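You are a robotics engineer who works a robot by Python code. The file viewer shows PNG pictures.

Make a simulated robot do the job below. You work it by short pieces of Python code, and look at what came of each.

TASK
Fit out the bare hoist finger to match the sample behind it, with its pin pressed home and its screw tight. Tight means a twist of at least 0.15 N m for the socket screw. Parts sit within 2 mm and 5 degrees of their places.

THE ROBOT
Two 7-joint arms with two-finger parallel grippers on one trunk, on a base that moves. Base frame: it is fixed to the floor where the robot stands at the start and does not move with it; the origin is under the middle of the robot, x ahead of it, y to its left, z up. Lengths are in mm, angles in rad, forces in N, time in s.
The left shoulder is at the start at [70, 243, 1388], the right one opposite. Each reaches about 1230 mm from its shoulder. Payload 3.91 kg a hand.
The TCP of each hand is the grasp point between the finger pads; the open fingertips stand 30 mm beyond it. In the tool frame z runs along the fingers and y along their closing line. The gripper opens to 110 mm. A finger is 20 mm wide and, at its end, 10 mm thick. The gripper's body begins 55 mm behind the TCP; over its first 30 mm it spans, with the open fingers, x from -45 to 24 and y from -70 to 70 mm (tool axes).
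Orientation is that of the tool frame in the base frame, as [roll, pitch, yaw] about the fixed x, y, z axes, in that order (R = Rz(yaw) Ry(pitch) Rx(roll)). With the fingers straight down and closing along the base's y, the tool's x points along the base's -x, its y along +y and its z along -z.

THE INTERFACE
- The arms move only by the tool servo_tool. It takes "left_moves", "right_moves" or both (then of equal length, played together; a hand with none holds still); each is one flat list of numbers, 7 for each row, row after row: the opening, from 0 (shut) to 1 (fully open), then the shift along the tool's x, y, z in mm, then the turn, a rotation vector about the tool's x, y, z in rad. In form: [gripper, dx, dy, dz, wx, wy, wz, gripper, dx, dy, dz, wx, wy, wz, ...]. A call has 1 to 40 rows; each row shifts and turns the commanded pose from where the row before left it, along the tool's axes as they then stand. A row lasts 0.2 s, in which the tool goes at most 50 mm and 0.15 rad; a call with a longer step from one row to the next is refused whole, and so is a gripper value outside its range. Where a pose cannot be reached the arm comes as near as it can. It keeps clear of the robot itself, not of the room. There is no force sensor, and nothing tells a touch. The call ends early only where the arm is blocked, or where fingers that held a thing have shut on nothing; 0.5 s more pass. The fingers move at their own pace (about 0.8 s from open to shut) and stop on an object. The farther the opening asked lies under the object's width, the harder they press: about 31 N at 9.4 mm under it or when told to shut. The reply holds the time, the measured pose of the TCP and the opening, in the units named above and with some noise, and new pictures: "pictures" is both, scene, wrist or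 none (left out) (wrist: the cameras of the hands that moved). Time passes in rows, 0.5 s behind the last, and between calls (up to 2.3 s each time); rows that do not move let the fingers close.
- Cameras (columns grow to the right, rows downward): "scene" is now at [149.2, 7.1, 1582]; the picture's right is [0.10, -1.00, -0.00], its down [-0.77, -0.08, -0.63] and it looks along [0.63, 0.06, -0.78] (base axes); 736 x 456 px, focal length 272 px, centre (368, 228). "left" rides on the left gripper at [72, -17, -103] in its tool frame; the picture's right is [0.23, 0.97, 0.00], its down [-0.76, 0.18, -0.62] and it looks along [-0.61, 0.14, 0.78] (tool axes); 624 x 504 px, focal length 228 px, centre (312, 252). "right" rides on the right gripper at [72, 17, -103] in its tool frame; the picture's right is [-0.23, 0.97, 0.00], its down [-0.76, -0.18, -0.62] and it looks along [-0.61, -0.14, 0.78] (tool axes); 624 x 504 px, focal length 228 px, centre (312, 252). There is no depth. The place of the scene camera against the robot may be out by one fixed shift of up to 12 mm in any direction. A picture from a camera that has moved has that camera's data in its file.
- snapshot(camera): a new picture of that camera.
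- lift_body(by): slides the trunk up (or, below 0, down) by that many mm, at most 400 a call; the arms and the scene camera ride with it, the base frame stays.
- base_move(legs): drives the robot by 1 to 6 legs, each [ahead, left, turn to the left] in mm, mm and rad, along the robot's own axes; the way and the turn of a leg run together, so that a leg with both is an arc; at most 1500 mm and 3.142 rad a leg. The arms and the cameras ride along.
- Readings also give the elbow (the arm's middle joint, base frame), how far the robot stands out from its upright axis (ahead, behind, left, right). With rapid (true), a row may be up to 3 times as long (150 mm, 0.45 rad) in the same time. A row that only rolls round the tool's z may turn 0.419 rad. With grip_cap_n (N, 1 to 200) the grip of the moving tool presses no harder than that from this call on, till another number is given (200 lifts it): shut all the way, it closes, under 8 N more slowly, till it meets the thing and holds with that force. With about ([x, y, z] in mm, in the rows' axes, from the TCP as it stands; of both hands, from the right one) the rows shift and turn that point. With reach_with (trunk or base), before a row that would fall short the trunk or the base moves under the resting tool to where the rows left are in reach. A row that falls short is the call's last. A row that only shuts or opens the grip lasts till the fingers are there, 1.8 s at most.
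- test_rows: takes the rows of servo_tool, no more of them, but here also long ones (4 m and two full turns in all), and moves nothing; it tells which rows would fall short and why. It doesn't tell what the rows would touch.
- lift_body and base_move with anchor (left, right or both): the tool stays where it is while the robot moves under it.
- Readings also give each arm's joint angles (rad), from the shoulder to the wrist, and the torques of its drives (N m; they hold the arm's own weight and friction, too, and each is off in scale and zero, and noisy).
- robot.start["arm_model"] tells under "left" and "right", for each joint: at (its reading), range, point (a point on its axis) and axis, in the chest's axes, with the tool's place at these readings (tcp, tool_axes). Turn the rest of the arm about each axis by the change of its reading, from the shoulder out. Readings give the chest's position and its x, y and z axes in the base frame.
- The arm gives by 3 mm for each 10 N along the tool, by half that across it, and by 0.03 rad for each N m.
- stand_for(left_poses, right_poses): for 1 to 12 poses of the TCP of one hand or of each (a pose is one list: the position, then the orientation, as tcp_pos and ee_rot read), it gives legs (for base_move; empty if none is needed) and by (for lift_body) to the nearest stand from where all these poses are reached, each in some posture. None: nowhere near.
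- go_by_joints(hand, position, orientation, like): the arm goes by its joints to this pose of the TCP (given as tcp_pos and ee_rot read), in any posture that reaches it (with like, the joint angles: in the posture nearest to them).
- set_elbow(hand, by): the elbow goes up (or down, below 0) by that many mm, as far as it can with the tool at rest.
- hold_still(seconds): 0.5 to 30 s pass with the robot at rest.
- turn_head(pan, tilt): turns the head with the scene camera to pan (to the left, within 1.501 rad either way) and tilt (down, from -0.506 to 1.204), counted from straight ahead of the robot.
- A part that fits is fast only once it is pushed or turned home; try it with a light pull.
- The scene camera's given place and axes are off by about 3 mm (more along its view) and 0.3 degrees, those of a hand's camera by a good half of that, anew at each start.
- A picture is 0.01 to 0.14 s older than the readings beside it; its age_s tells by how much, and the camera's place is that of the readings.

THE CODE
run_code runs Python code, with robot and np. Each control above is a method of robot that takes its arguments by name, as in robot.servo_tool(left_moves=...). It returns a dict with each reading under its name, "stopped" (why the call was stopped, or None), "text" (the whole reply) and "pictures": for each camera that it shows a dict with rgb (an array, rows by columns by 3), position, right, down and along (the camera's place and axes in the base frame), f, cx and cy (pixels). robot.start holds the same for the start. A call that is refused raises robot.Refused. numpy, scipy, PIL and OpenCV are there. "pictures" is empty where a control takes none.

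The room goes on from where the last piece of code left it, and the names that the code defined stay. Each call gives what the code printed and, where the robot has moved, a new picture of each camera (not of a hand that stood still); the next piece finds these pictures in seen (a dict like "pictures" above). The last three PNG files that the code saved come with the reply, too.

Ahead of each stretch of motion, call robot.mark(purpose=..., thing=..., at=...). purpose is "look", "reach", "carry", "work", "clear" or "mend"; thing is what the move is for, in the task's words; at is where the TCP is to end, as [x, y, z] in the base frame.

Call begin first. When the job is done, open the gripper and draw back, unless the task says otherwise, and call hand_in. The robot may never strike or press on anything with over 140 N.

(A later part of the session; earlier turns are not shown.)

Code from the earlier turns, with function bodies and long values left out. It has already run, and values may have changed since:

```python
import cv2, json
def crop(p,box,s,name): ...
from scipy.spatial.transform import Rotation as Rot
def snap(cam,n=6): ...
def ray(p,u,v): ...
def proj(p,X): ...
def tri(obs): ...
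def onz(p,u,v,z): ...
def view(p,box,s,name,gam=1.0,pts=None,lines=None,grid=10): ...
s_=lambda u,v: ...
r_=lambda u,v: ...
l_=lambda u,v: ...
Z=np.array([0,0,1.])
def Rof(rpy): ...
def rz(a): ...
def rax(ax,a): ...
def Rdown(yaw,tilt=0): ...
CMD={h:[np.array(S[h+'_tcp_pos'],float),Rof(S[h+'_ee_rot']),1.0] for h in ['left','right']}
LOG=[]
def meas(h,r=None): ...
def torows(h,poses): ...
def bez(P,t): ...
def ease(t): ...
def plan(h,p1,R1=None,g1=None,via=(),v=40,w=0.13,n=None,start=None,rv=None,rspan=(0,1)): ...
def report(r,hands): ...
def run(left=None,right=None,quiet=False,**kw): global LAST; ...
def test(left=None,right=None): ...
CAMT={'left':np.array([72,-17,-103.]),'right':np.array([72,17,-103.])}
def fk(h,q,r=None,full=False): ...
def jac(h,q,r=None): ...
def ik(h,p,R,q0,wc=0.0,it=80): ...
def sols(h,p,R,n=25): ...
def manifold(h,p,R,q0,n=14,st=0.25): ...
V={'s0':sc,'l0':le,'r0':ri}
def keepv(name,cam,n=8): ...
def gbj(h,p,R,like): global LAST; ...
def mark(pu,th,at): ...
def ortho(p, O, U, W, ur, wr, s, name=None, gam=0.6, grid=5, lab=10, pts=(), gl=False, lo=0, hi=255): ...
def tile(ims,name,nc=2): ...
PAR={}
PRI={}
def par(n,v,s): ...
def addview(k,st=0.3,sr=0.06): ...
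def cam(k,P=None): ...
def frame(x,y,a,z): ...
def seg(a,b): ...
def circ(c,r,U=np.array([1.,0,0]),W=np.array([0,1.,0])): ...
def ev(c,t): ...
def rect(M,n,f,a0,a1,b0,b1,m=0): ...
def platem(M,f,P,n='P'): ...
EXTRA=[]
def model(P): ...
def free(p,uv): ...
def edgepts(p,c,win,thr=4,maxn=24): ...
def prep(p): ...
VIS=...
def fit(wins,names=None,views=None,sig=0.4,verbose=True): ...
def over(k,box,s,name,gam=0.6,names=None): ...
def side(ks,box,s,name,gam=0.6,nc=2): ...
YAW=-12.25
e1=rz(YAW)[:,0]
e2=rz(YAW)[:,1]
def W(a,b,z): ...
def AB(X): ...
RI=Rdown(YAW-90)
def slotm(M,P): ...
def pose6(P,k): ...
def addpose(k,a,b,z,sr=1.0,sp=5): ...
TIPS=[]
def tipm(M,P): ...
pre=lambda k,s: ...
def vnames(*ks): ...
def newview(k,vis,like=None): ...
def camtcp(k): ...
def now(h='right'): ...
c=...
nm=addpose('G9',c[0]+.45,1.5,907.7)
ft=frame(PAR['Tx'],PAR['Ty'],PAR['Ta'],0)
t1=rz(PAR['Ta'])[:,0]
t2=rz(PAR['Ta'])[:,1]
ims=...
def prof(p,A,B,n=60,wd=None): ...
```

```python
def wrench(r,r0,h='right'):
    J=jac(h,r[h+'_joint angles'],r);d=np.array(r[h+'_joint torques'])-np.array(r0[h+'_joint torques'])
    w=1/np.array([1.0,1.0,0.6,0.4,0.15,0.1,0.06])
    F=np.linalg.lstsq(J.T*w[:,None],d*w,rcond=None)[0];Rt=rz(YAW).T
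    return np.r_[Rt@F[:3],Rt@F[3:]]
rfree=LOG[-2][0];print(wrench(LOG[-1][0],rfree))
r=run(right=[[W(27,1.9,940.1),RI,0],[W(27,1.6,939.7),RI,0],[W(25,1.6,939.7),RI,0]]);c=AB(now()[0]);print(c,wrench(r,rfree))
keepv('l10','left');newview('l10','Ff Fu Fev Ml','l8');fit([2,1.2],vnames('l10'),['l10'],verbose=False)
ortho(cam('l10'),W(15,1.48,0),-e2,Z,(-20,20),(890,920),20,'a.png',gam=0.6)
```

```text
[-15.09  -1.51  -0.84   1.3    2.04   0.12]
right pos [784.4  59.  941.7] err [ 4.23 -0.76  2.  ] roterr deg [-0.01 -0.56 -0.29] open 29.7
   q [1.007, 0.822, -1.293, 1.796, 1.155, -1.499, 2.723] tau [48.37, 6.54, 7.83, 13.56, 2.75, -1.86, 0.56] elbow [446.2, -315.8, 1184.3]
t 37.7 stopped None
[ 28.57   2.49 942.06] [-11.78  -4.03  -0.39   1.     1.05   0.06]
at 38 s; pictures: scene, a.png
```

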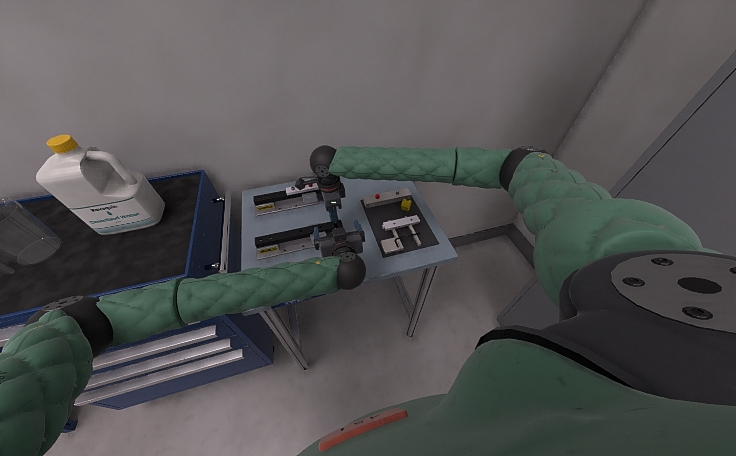

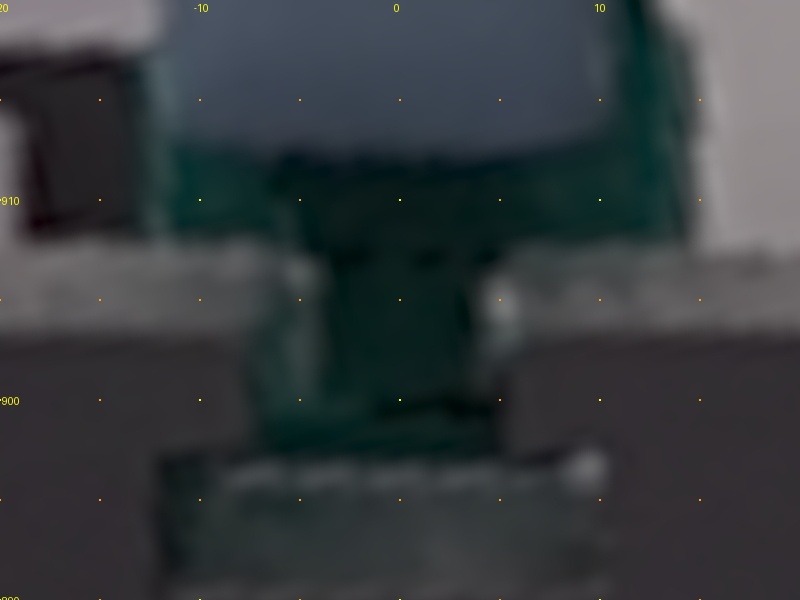

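```python
np.set_printoptions(linewidth=200)
print(np.linspace(-8,8,33))
for k in ['l3','l7','l8','l9','l10']: print(k,prof(cam(k),W(15,1.48+8,905.3),W(15,1.48-8,905.3),33,1*Z)[:,0].round().astype(int))
for k in ['l3','l7','l8','l9','l10']: print(k,prof(cam(k),W(15,1.5,893),W(15,1.5,901),17,3*e2)[:,0].round())
tile([ortho(cam(k),W(15,1.48,0),-e2,Z,(-16,16),(892,914),20,gam=0.7,hi=110) for k in ['l3','l7','l8','l10']],'a.png')
keepv('r10','right');view(V['r10'],(235,160,345,250),10,'b.png',0.5)
```

```text
[-8.  -7.5 -7.  -6.5 -6.  -5.5 -5.  -4.5 -4.  -3.5 -3.  -2.5 -2.  -1.5 -1.  -0.5  0.   0.5  1.   1.5  2.   2.5  3.   3.5  4.   4.5  5.   5.5  6.   6.5  7.   7.5  8. ]
l3 [67 66 62 58 59 70 84 92 92 93 92 92 93 93 92 91 92 93 94 93 94 92 92 93 97 97 92 78 66 61 62 63 64]
l7 [36 34 28 22 18 25 36 31 16  5  0 -1  1  1  2  2  2  2  2  2  2  2  1  2  7 19 32 35 29 29 31 35 37]
l8 [33 29 24 19 19 25 29 21  9  2  0  0  1  1  1  1  1  1  1  1  1  1 -1  7 23 51 70 60 37 28 28 35 39]
l9 [33 31 27 24 22 19 15  8  2  1  1  1  1  1  1  1  1  2  1  1  1  1  2  9 19 32 40 38 33 32 32 31 29]
l10 [33 29 23 18 15 19 23 18  9  2  0  0  1  1  1  1  2  2  1  1  1  1  0  4 12 31 49 48 35 29 27 26 29]
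l3 [42. 42. 42. 40. 40. 48. 67. 81. 84. 85. 85. 83. 81. 80. 81. 81. 82.]
l7 [24. 24. 24. 23. 24. 32. 50. 64. 68. 70. 66. 49. 25.  6.  0.  1.  2.]
l8 [20. 20. 19. 18. 18. 23. 36. 42. 30. 12.  1.  0.  1.  2.  1.  1.  1.]
l9 [21. 20. 18. 16. 16. 22. 34. 39. 24.  7.  0.  1.  2.  1. -0.  1.  2.]
l10 [19. 18. 17. 16. 17. 21. 26. 19.  7.  1.  1.  2.  1.  1.  1.  1.  2.]
at 38 s; pictures: a.png, b.png
```

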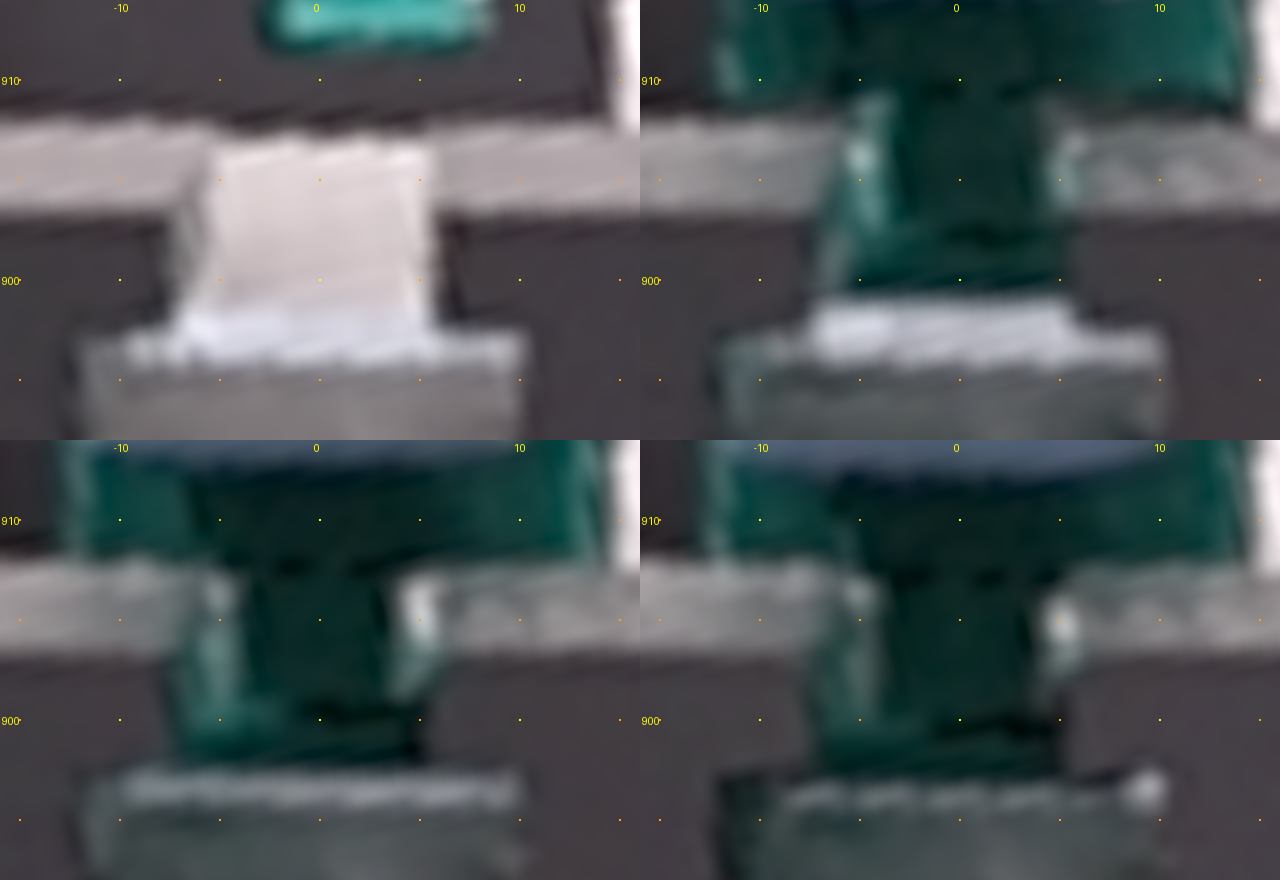

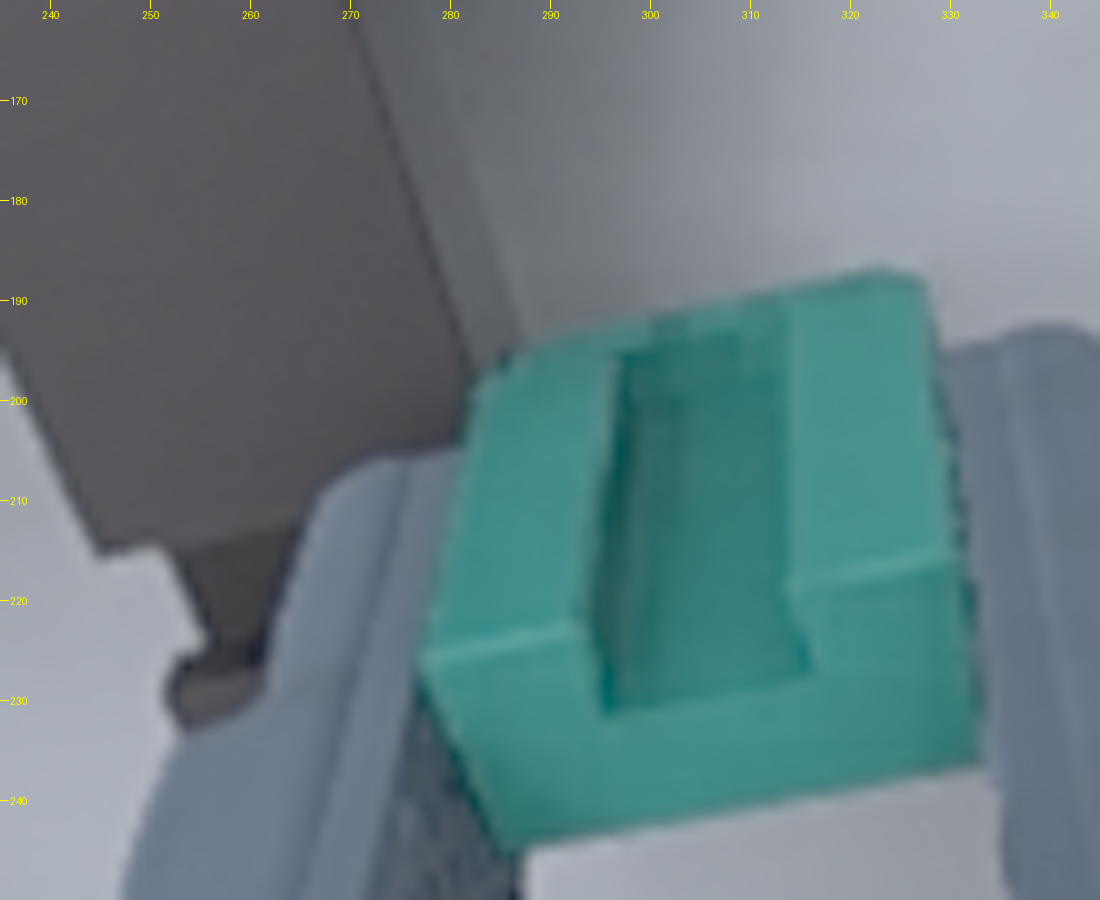

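```python
mark('mend','green tip caught at the mouth of the slot',W(30,2,942))
r=run(right=[[W(29,1.8,940.5),RI,0],[W(30.3,1.9,942.2),RI,0]]);c=AB(now()[0]);print(c,wrench(r,rfree))
keepv('l11','left');newview('l11','Ff Fu Fev Ml','l8');fit([2,1.2],vnames('l11'),['l11'],verbose=False)
for k in ['l7','l8','l11']: print(k,prof(cam(k),W(15,1.5,893),W(15,1.5,901),17,3*e2)[:,0].round())
tile([ortho(cam(k),W(15,1.48,0),-e2,Z,(-16,16),(892,914),20,gam=0.7,hi=110) for k in ['l8','l11']],'a.png')
```

```text
right pos [786.   58.5 942.1] err [ 0.59 -0.43 -0.1 ] roterr deg [ 0.24  0.04 -0.06] open 29.7
   q [1.009, 0.817, -1.292, 1.784, 1.168, -1.508, 2.709] tau [57.08, 7.2, 10.59, 9.73, -0.43, -0.7, 0.59] elbow [449.6, -318.3, 1184.8]
t 38.6 stopped None
[ 30.56   3.53 942.92] [ 0.25 -0.72 -0.55  0.09 -0.07  0.01]
l7 [24. 24. 24. 23. 24. 32. 50. 64. 68. 70. 66. 49. 25.  6.  0.  1.  2.]
l8 [20. 20. 19. 18. 18. 23. 36. 42. 30. 12.  1.  0.  1.  2.  1.  1.  1.]
l11 [22. 22. 22. 21. 21. 29. 44. 54. 48. 30. 12.  2.  1.  3.  2.  0.  0.]
at 39 s; pictures: scene, a.png
```

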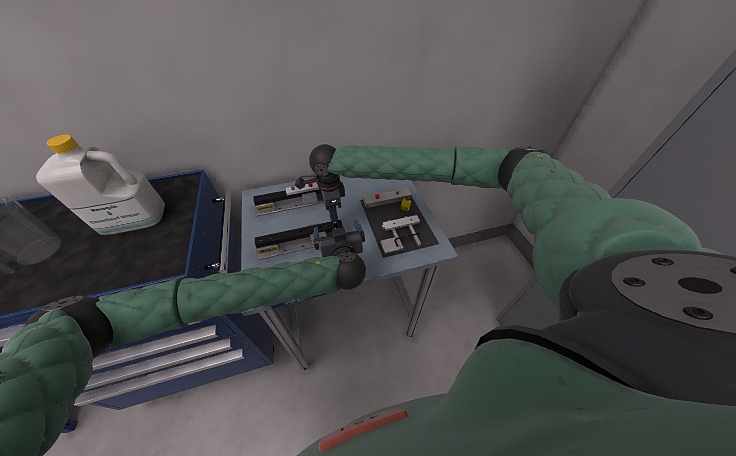

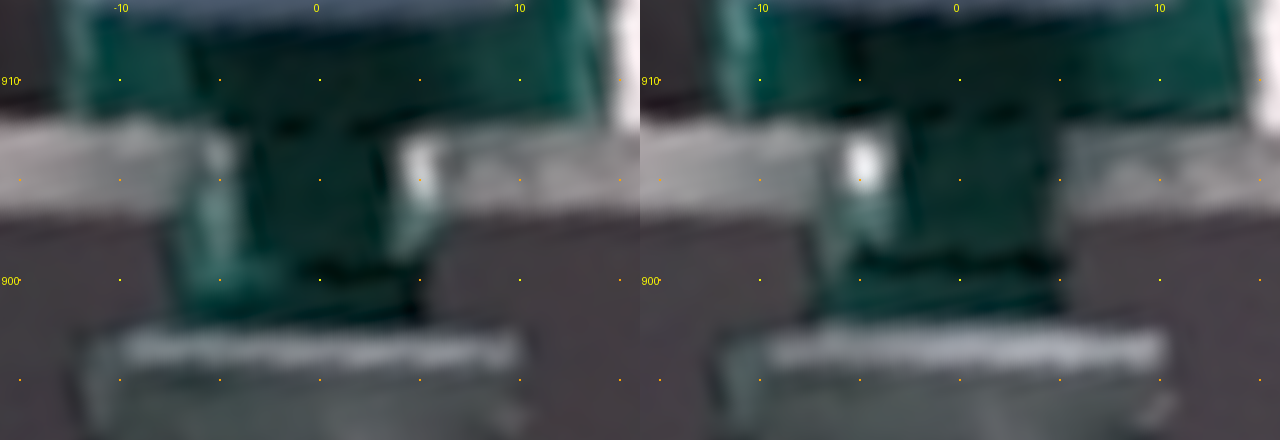

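```python
mark('carry','green tip',W(0,2.4,942.1))
r=run(right=[[W(29.5,2.5,942.2),RI,0],[W(27,2.5,942.2),RI,0],[W(24,2.5,942.2),RI,0]]);c=AB(now()[0]);print(c,wrench(r,rfree))
if c[0]<26.5:
    r=run(right=plan('right',W(-0.8,2.4,942.0),n=6));c=AB(now()[0]);print(c,wrench(r,rfree))
keepv('r12','right');keepv('l12','left')
TIPS[:]=['G6','G12'];nm=addpose('G12',c[0]+.45,1.5,907.7)
for k in ['l7','r7','l9','r9']: VIS.pop(k,None)
newview('l12','Ff Fu Fev Ml'+pre('G12','bk'),'l8');newview('r12','Fh1 Fh2 Ff'+pre('G12','tf0 tf1 v0 g0 g1'),'r7')
fit([2,1.2],nm+vnames('l12','r12'),['l12','r12'])
ortho(cam('l12'),W(-15,1.48,0),-e2,Z,(-30,30),(885,930),16,'a.png',gam=0.6)
over('r12',(200,100,380,260),6,'b.png',names=VIS['r12']+' Fb')
```

```text
right pos [779.5  59.7 942.5] err [ 0.12 -1.15  0.3 ] roterr deg [0.13 0.06 0.06] open 29.7
   q [1.005, 0.82, -1.292, 1.799, 1.162, -1.511, 2.721] tau [56.69, 6.75, 11.58, 10.55, -0.13, -0.6, 0.67] elbow [446.1, -317.7, 1182.6]
t 39.6 stopped None
[ 24.55   3.29 943.87] [-1.11 -0.76  1.01  0.32 -0.09 -0.07]
right pos [755.9  65.3 942.7] err [ 0.77 -0.72  0.7 ] roterr deg [-0.07  0.23 -0.11] open 29.7
   q [0.988, 0.838, -1.29, 1.857, 1.15, -1.518, 2.761] tau [54.91, 4.48, 10.87, 12.18, 0.19, -0.42, 0.65] elbow [435.2, -321.2, 1179.7]
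t 41.2 stopped None
[  0.64   2.62 942.51] [-3.89  1.56  0.33  0.17 -0.37 -0.05]
l12 Ff:-0.03 Fu:0.01 Fev:-0.02 Ml:-0.06 G12bk:0.02 | rms 0.14
r12 Fh1:0.05 Ff:0.03 G12tf0:-0.05 G12tf1:-0.07 G12v0:-0.18 G12g0:0.26 G12g1:-0.23 | rms 0.30
G12a=0.15(0.22) G12b=1.63(0.21) G12z=907.21(0.90) G12ra=0.52(0.71) G12rb=0.89(0.38) G12rz=-0.39(0.36) l12t0=-0.33(0.53) l12t1=-0.15(0.30) l12t2=0.90(0.31) l12r0=-0.05(0.03) l12r1=-0.06(0.08) l12r2=-0.03(0.08) r12t0=0.21(0.26) r12t1=-0.13(0.25) r12t2=-0.27(0.59) r12r0=-0.01(0.09) r12r1=-0.02(0.10) r12r2=0.00(0.09)
at 41 s; pictures: scene, right, a.png, b.png
```

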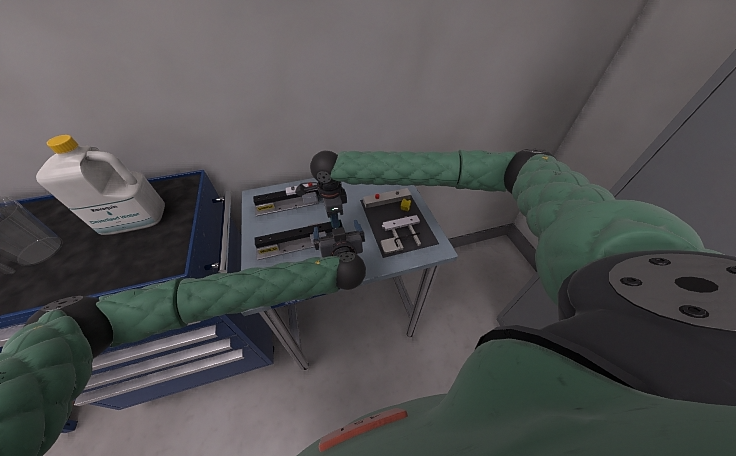

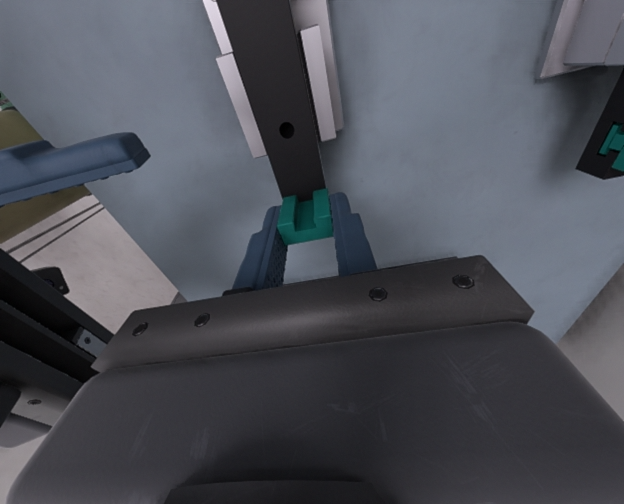

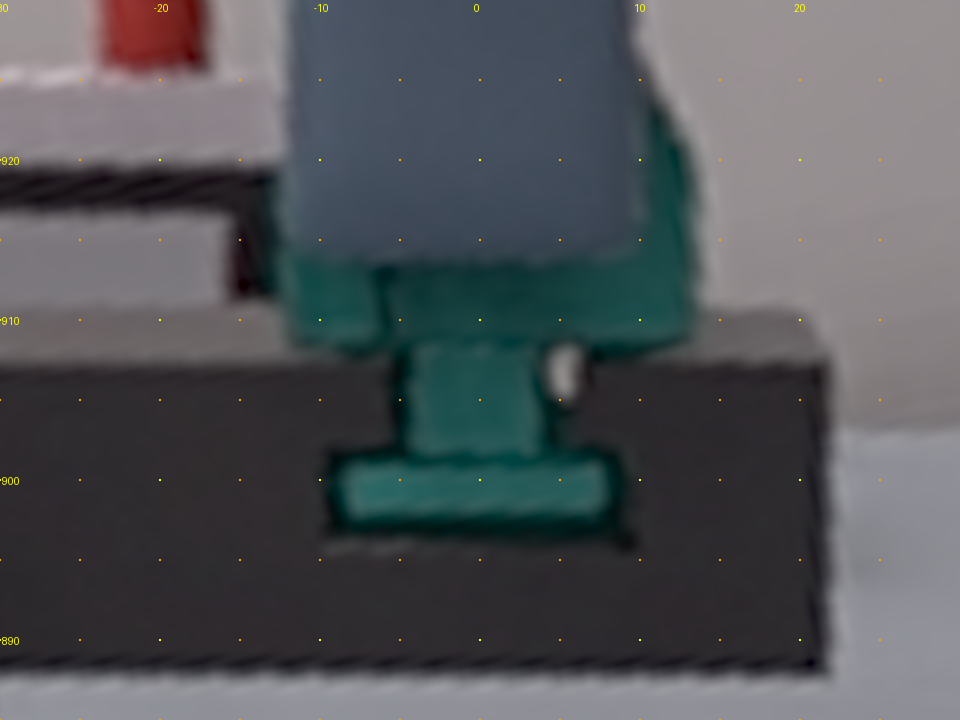

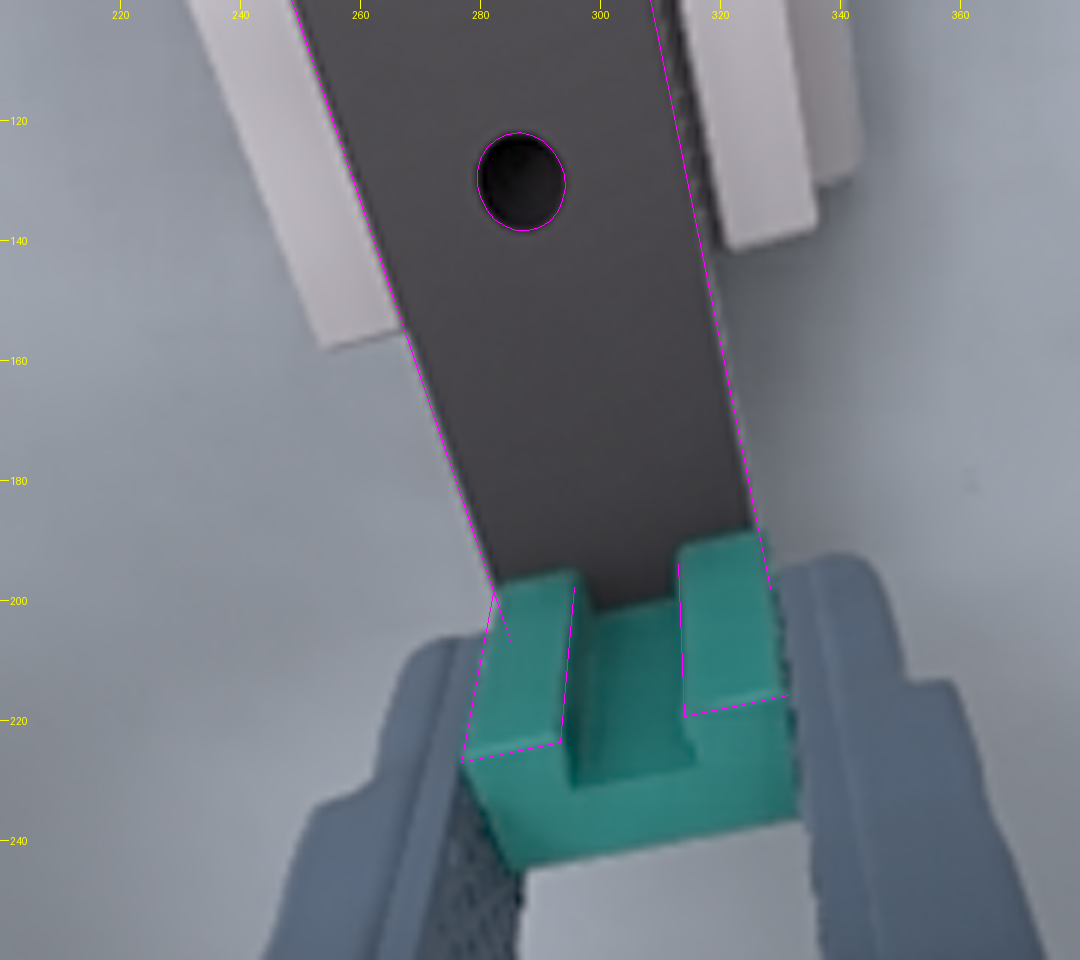

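```python
tile([ortho(cam('l3'),W(185,1.48,0),-e2,Z,(-150,30),(895,945),7,gam=0.7),ortho(cam('l2'),W(185,1.48,0),-e2,Z,(-150,30),(895,945),7,gam=0.7),ortho(cam('r7'),W(185,1.48,0),-e2,Z,(-150,30),(895,945),7,gam=0.7)],'a.png',1)
fp=frame(PAR['Px'],PAR['Py'],PAR['Pa'],0)
tile([ortho(cam('r2'),fp(0,0,866),-e2,e1,(-90,70),(-75,35),7,gam=0.7),ortho(cam('l2'),fp(0,76,0),-e1,Z,(-40,40),(850,890),10,gam=0.7)],'b.png',1)
```

```text
at 41 s; pictures: a.png, b.png
```

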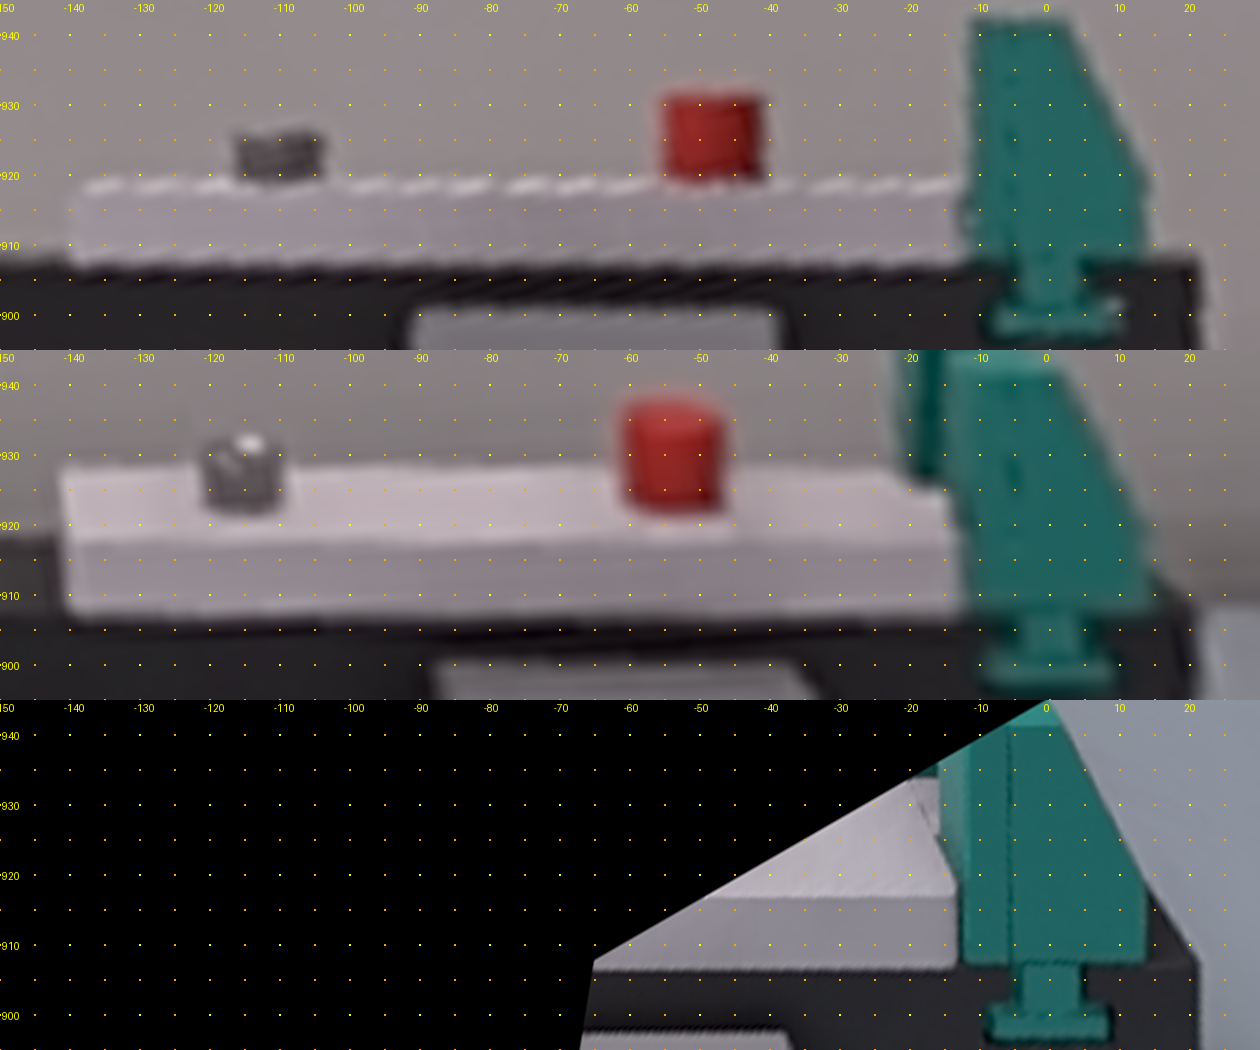

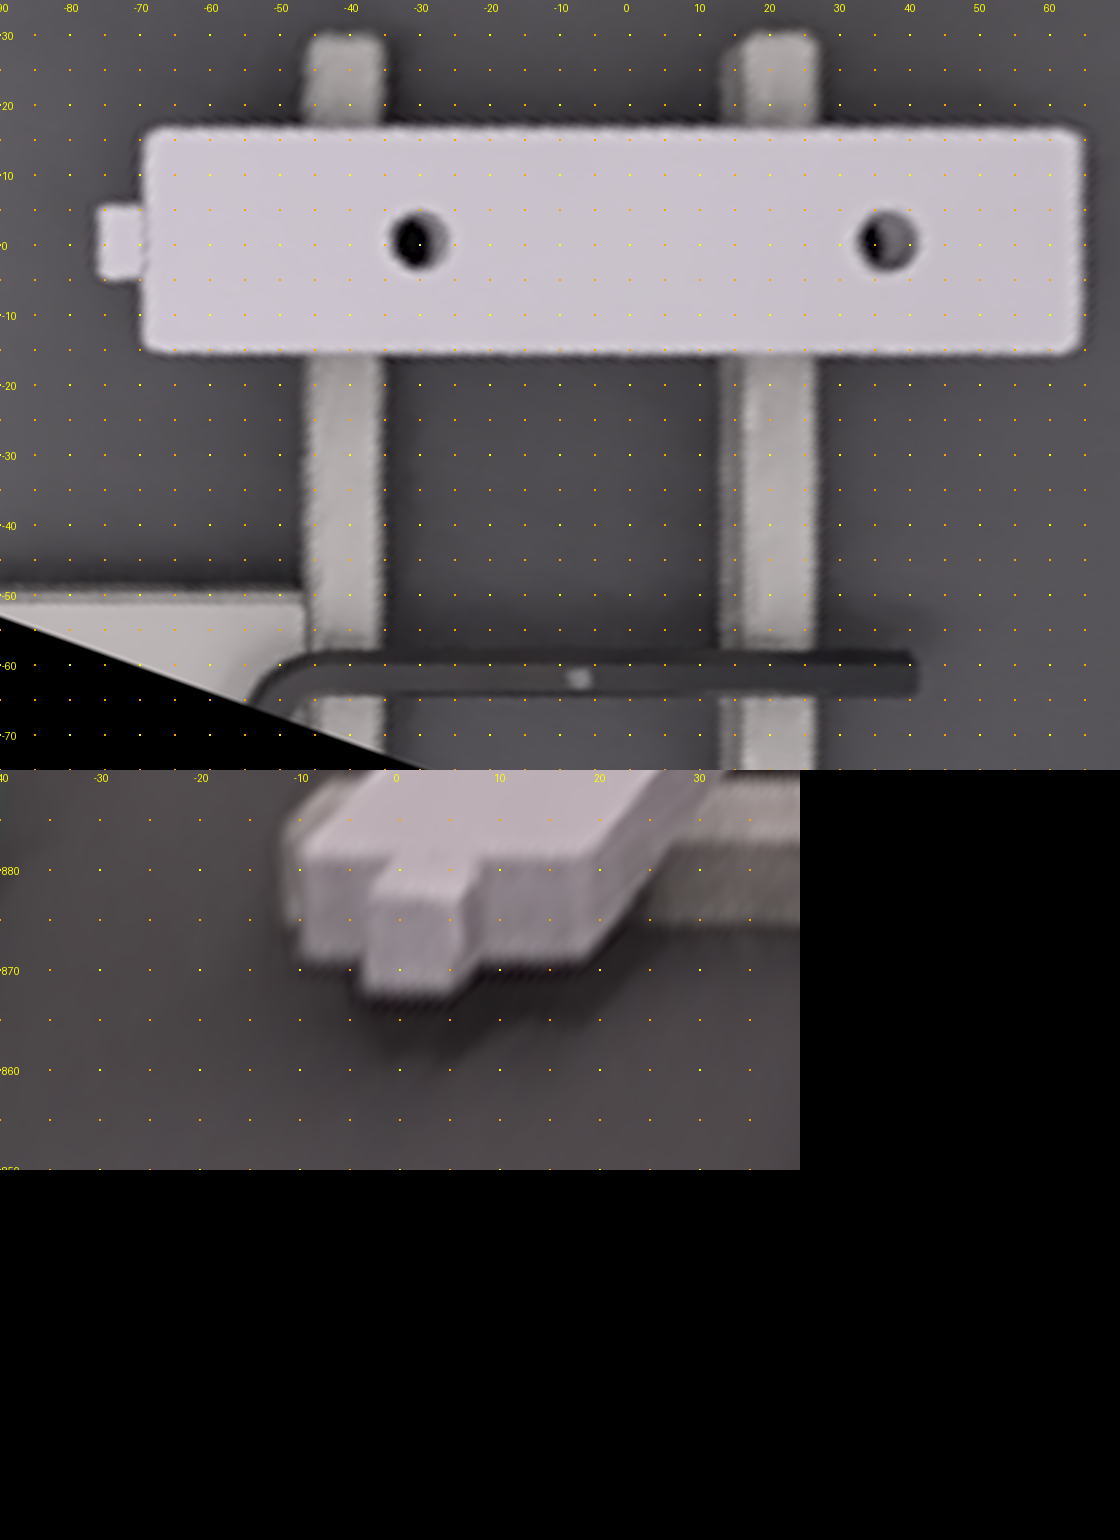

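```python
mark('clear','green tip',W(0,2,942))
p0=CMD['right'][0]
r=run(right=[[W(0,2.2,942),RI,0.42]],quiet=True)
pp=fp(0,9,897.2);print(AB(pp))
mark('reach','white plate',pp)
B=plan('right',pp+22*Z,RI,via=[W(4,-60,965),W(0,-200,965)],v=40)
r=run(right=B);keepv('r13','right');keepv('l13','left')
newview('r13','Pf Pb Pl1 Pl2 Pt Pt1 Pt2 Ph1 Ml');fit([2.5,1.5,1.2],vnames('r13'),['r13'])
over('r13',(160,20,460,290),4,'a.png');print(AB(camtcp('r13')[0]))
```

```text
[ -29.94 -220.61  897.2 ]
right pos [ 679.1 -147.1  918.3] err [-0.23 -1.37 -0.9 ] roterr deg [-0.04  0.1  -0.23] open 46.5
   q [0.867, 1.203, -1.264, 1.929, 1.206, -1.326, 2.519] tau [39.42, 16.3, 10.22, 9.33, -0.31, -0.72, 0.75] elbow [288.1, -436.4, 1251.9]
t 43.9 stopped None
r13 Pf:-0.15 Pb:0.12 Pl1:0.67 Pl2:-0.52 Pt:-0.14 Pt1:0.10 Pt2:-0.02 Ph1:-0.09 Ml:-0.03 | rms 0.28
r13t0=0.43(0.24) r13t1=-0.06(0.22) r13t2=-0.96(0.20) r13r0=-0.01(0.08) r13r1=-0.04(0.09) r13r2=0.11(0.04)
[ -29.73 -220.72  920.61]
at 44 s; pictures: scene, right, a.png
```

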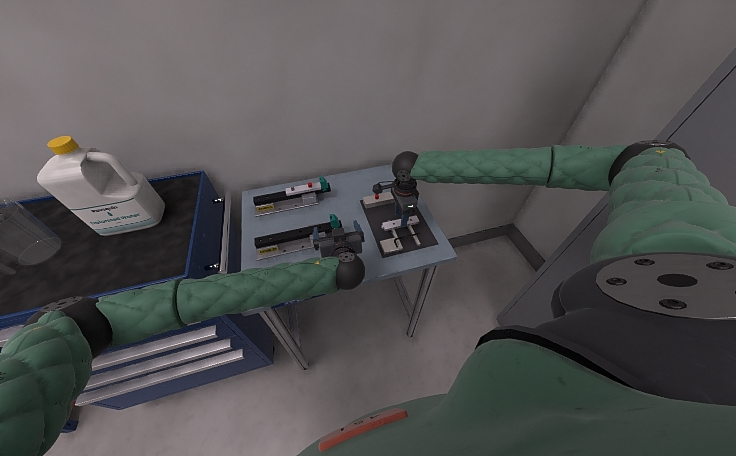

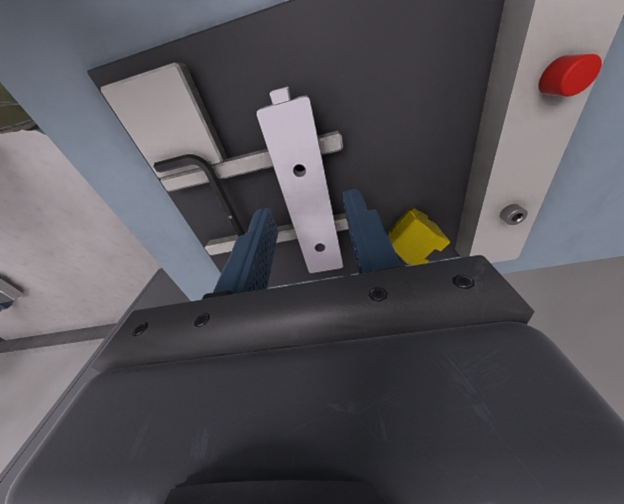

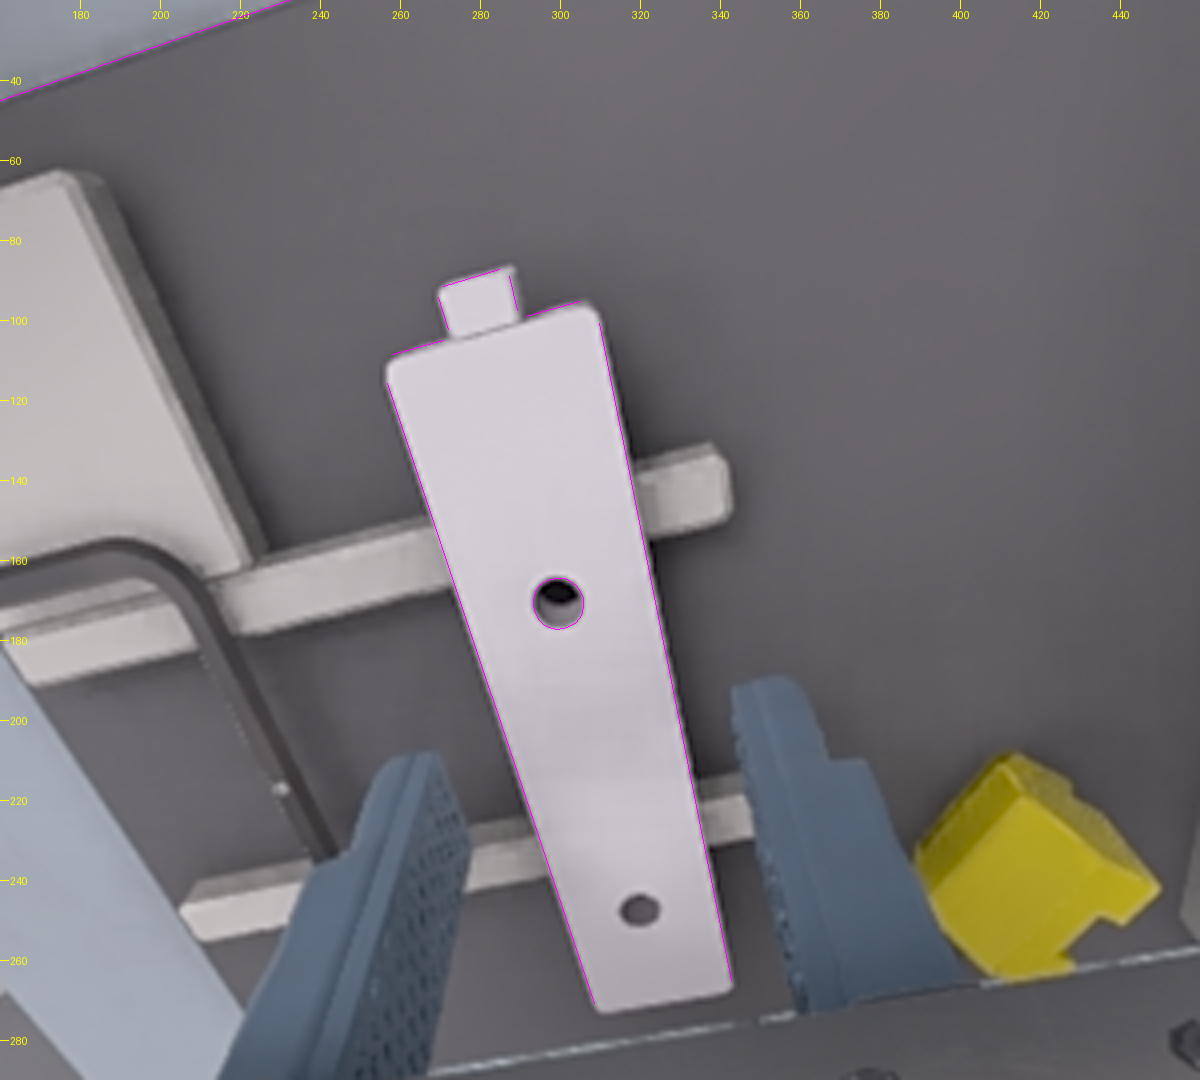

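```python
B=plan('right',pp,RI,n=3)+[[pp,RI,0.42],[pp,RI,0.0]]
r=run(right=B);keepv('r14','right')
RP=Rdown(YAW+90)
# plate: pin hole 23 mm from the grip; in place the grip is at b=1.48+50+23
pq=W(0,1.48+50+23+10,897.2+40.4+6)
if 28<r['right_opening']<31:
    B=plan('right',pq,RP,via=[pp+90*Z,W(15,-200,1020),W(35,60,1030),pq+70*Z+10*e2],rv=[0,0,np.pi],rspan=(0.08,0.68),v=45,w=0.149)
    print(len(B))
    for x in B[::3]: print(AB(x[0]),np.degrees(np.arctan2(-x[1][1,0],-x[1][0,0])).round())
```

```text
right pos [ 679.5 -145.3  896.3] err [ 0.17  0.43 -0.9 ] roterr deg [ 0.07  0.31 -0.11] open 28.9
   q [0.873, 1.189, -1.302, 1.906, 1.196, -1.295, 2.52] tau [39.54, 17.39, 11.05, 9.48, -0.5, -0.7, 0.68] elbow [293.8, -434.2, 1242.5]
t 45.8 stopped None
45
[ -29.89 -220.58  901.99] -102.0
[ -28.81 -219.75  919.2 ] -102.0
[ -25.72 -216.12  938.79] -95.0
[ -20.27 -206.68  958.54] -75.0
[ -12.87 -188.41  976.65] -54.0
[  -4.55 -159.56  991.81] -31.0
[   3.27 -120.82 1003.13] -6.0
[   9.26  -75.54 1010.07] 20.0
[  12.52  -28.98 1012.37] 45.0
[  12.83   13.15 1010.05] 70.0
[  10.75   46.42 1003.35] 78.0
[  7.35  68.79 992.89] 78.0
[  3.9   80.87 979.7 ] 78.0
[  1.38  85.29 965.25] 78.0
[  0.18  85.38 951.42] 78.0
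at 46 s; pictures: scene, right
```

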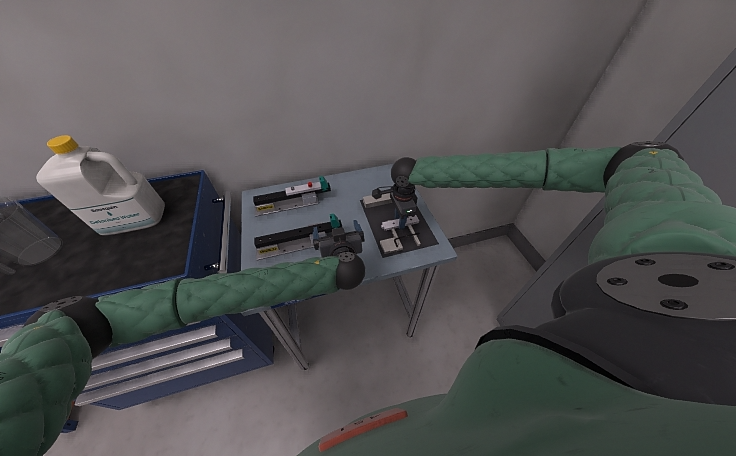

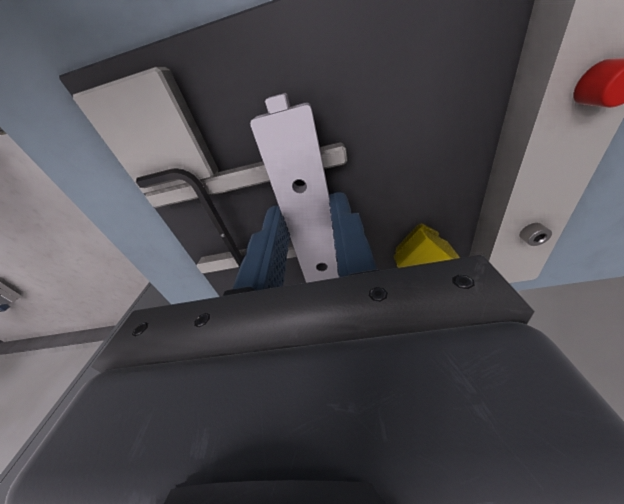

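```python
pq=W(0,1.48+50+23+11,897.2+40.4+5)
B=plan('right',pq,RP,via=[pp+90*Z,W(15,-200,1020),W(35,60,1030),pq+70*Z+10*e2],rv=[0,0,np.pi],rspan=(0.06,0.8),v=45,w=0.149)
t=test(right=B);print(len(B))
if 'short' not in t['text']:
    mark('carry','white plate',W(0,74.5,937.6))
    r=run(right=B);rfree=r;keepv('r15','right');keepv('l15','left');print(AB(camtcp('r15')[0]))
    ortho(cam(V['l15']),W(-15,1.48,0),-e2,Z,(-160,30),(890,955),7,'a.png',gam=0.7)
    view(V['r15'],(220,20,420,290),4.5,'b.png',0.6)
```

```text
every row is in reach
37
right pos [773.1 145.3 943.5] err [-0.44 -1.73  0.9 ] roterr deg [0.1  0.19 0.03] open 28.9
   q [1.159, 0.717, -1.503, 1.798, 1.215, -1.442, -0.264] tau [62.32, 1.54, 11.32, 9.33, -0.3, -0.62, 0.65] elbow [504.0, -273.7, 1216.4]
t 53.5 stopped None
[  0.44  84.31 943.08]
at 54 s; pictures: scene, right, a.png, b.png
```

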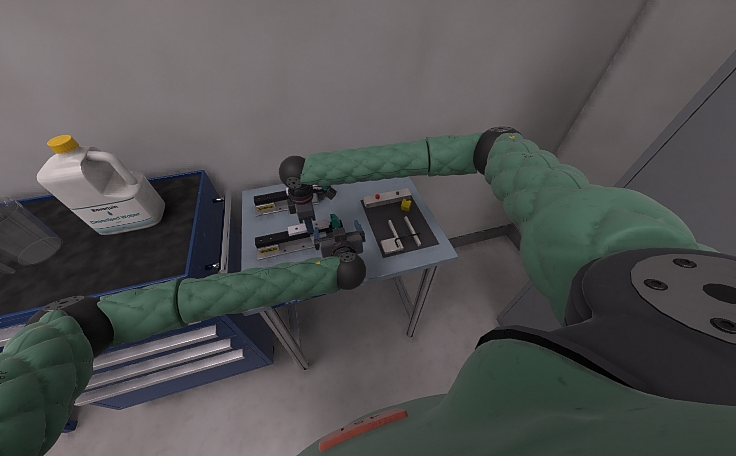

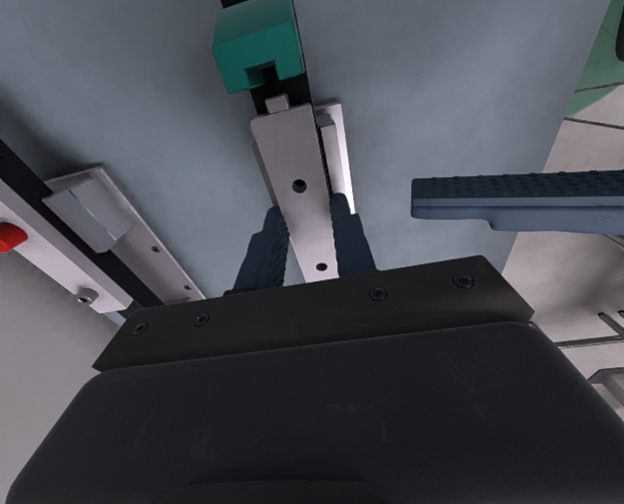

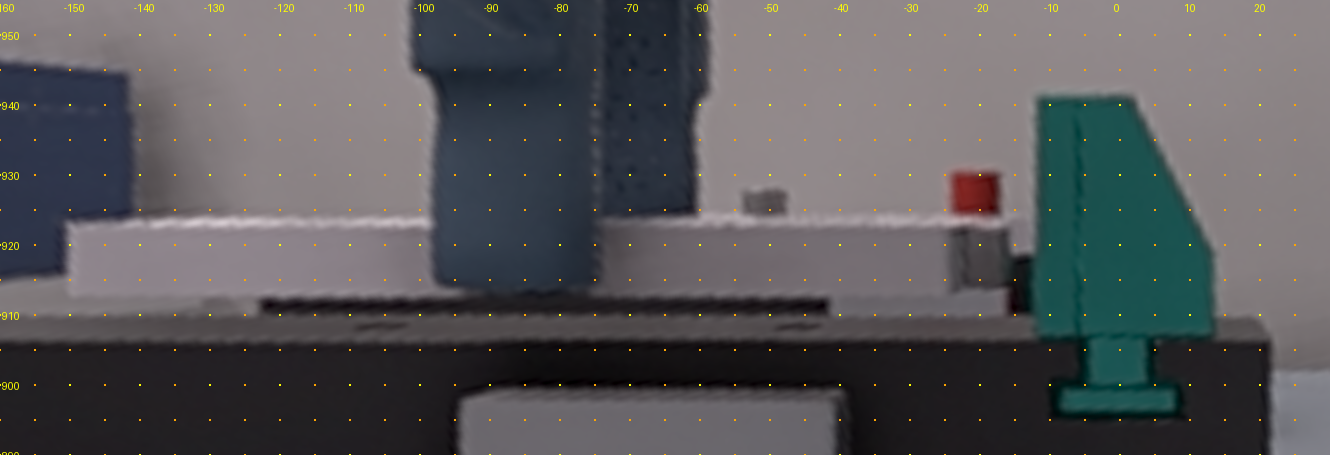

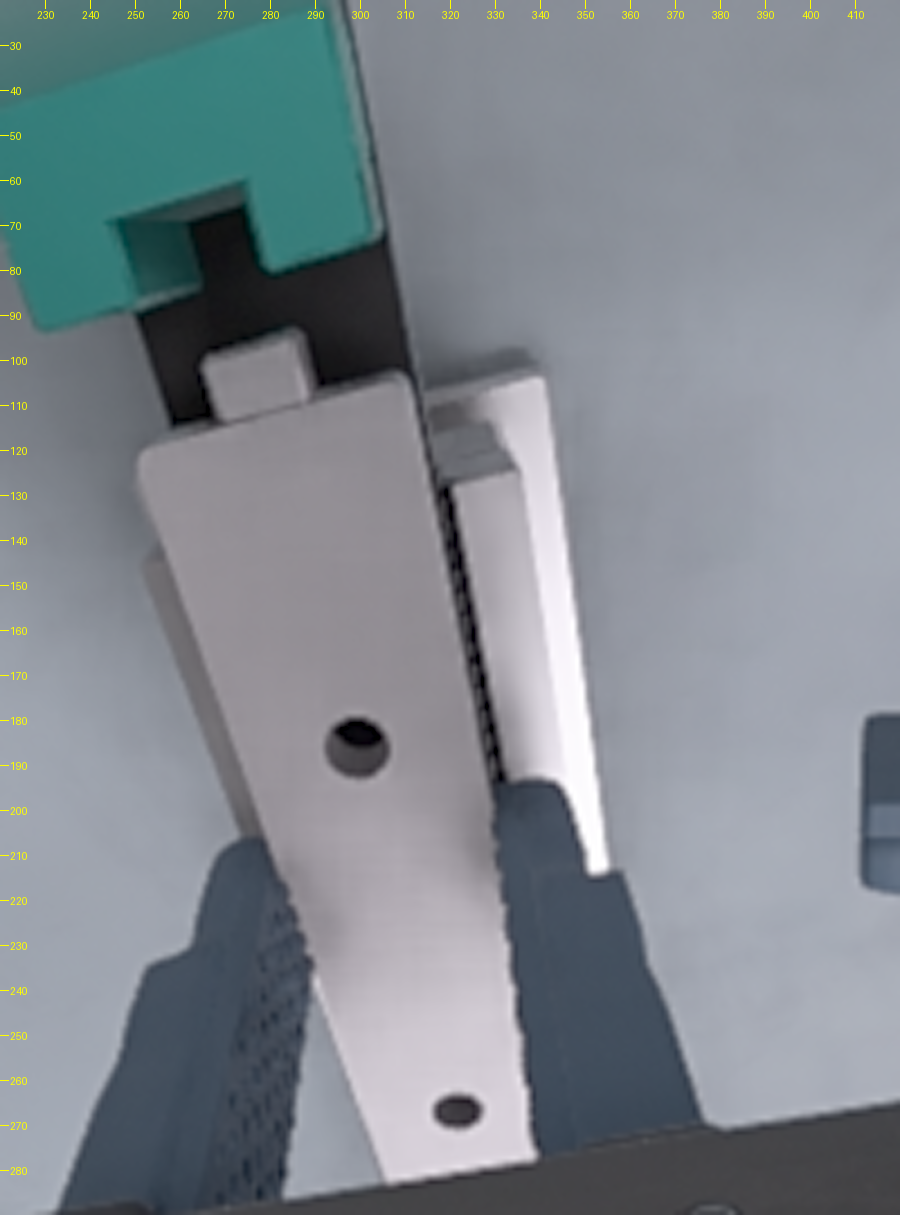

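```python
PLS=[]
def plm(M,P):
    f=frame(P['Fx'],P['Fy'],P['Fa'],P['Fz']);w=P['Fw']/2
    M['Ff3']=seg(f(-w,5.5),f(-w,33));M['Fb3']=seg(f(w,13),f(w,24));M['Ff4']=seg(f(-w,155),f(-w,240));M['Fb4']=seg(f(w,160),f(w,240))
    M['Fu2']=seg(f(-w,100,-P['Fh']),f(-w,190,-P['Fh']))
    for k in PLS:
        g=pose6(P,k);f=lambda u,v,w=0:g(-u,-v,w)
        platem(M,f,P,k);w=P['Pw']/2
        M[k+'bo1']=seg(f(w,P['Pl0']+3,-10),f(w,-10,-10));M[k+'bo2']=seg(f(w,25,-10),f(w,P['Pl1']-3,-10))
        M[k+'ev']=seg(f(w-.8,P['Pl0'],-1),f(w-.8,P['Pl0'],-9))
        M[k+'f1']=seg(f(-w,22),f(-w,P['Pl1']-3));M[k+'b1']=seg(f(w,22),f(w,P['Pl1']-3))
def tipm2(M,P):
    for k in TIPS:
        f=pose6(P,k);g=P['Tg']/2;b=P['Gb1']-P['Tgd'];H=P['Gh']
        M[k+'tg']=seg(f(-g,b,H),f(g,b,H))
        for i,sg in enumerate((-1,1)): M[f'{k}tg{i}']=seg(f(sg*g,b,H),f(sg*g,P['Gb1'],H));M[f'{k}bg{i}']=seg(f(sg*g,b,0),f(sg*g,P['Gb1'],0))
        M[k+'top']=seg(f(-P['Tw']/2,P['Gb1'],H),f(-P['Tw']/2,P['Gb1']-13,H))
EXTRA[:]=[slotm,tipm,tipm2,plm]
for k in ['l12','r12']: VIS.pop(k,None)
TIPS[:]=['G6','G'];nm=addpose('G',0.1,1.6,907.3,sr=.4);PRI['Gz']=(907.3,0.15)
PLS[:]=['Q15'];nm+=addpose('Q15',0.3,93.5,923.3,sr=.4)
newview('r15','Ff3 Fb3'+pre('G','tf0 tf1 tg tg0 tg1 bg1 ts1')+pre('Q15','f1 b1 h1 h2 t t1 t2'))
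newview('l15','Ff Fu Fu2 Fev Ml'+pre('G','bk v0 top')+pre('Q15','bo1 bo2 ev'),'l12')
fit([2.5,1.5,1.2],nm+vnames('r15','l15'),['r15','l15'])
over('r15',(200,10,400,290),4.5,'a.png')
ortho(cam('l15'),W(-15,1.48,0),-e2,Z,(-160,30),(880,955),7,'b.png',gam=0.7)
```

```text
r15 Ff3:0.00 Fb3:-0.01 Gtf0:0.06 Gtf1:-0.33 Gtg:-0.56 Gtg0:0.14 Gtg1:-0.60 Gbg1:-0.04 Gts1:-0.03 Q15f1:-0.04 Q15b1:0.26 Q15h1:-0.02 Q15h2:-0.24 Q15t:0.23 Q15t1:-0.25 Q15t2:0.06 | rms 0.33
l15 Ff:-0.26 Fu:-0.04 Fu2:0.13 Fev:-0.02 Ml:-0.04 Gbk:0.65 Gv0:-0.01 Gtop:-1.01 Q15bo1:0.04 Q15bo2:0.04 Q15ev:-0.01 | rms 0.30
Ga=0.59(0.09) Gb=1.78(0.16) Gz=907.33(0.14) Gra=0.08(0.30) Grb=0.40(0.15) Grz=-0.37(0.16) Q15a=1.19(0.14) Q15b=94.50(0.17) Q15z=923.36(0.11) Q15ra=-0.08(0.07) Q15rb=-0.17(0.34) Q15rz=-0.08(0.11) r15t0=0.45(0.23) r15t1=-0.39(0.21) r15t2=1.58(0.19) r15r0=-0.02(0.08) r15r1=-0.03(0.09) r15r2=0.05(0.09) l15t0=0.11(0.30) l15t1=-0.34(0.29) l15t2=0.69(0.29) l15r0=-0.09(0.02) l15r1=-0.06(0.08) l15r2=-0.01(0.07)
at 54 s; pictures: a.png, b.png
```

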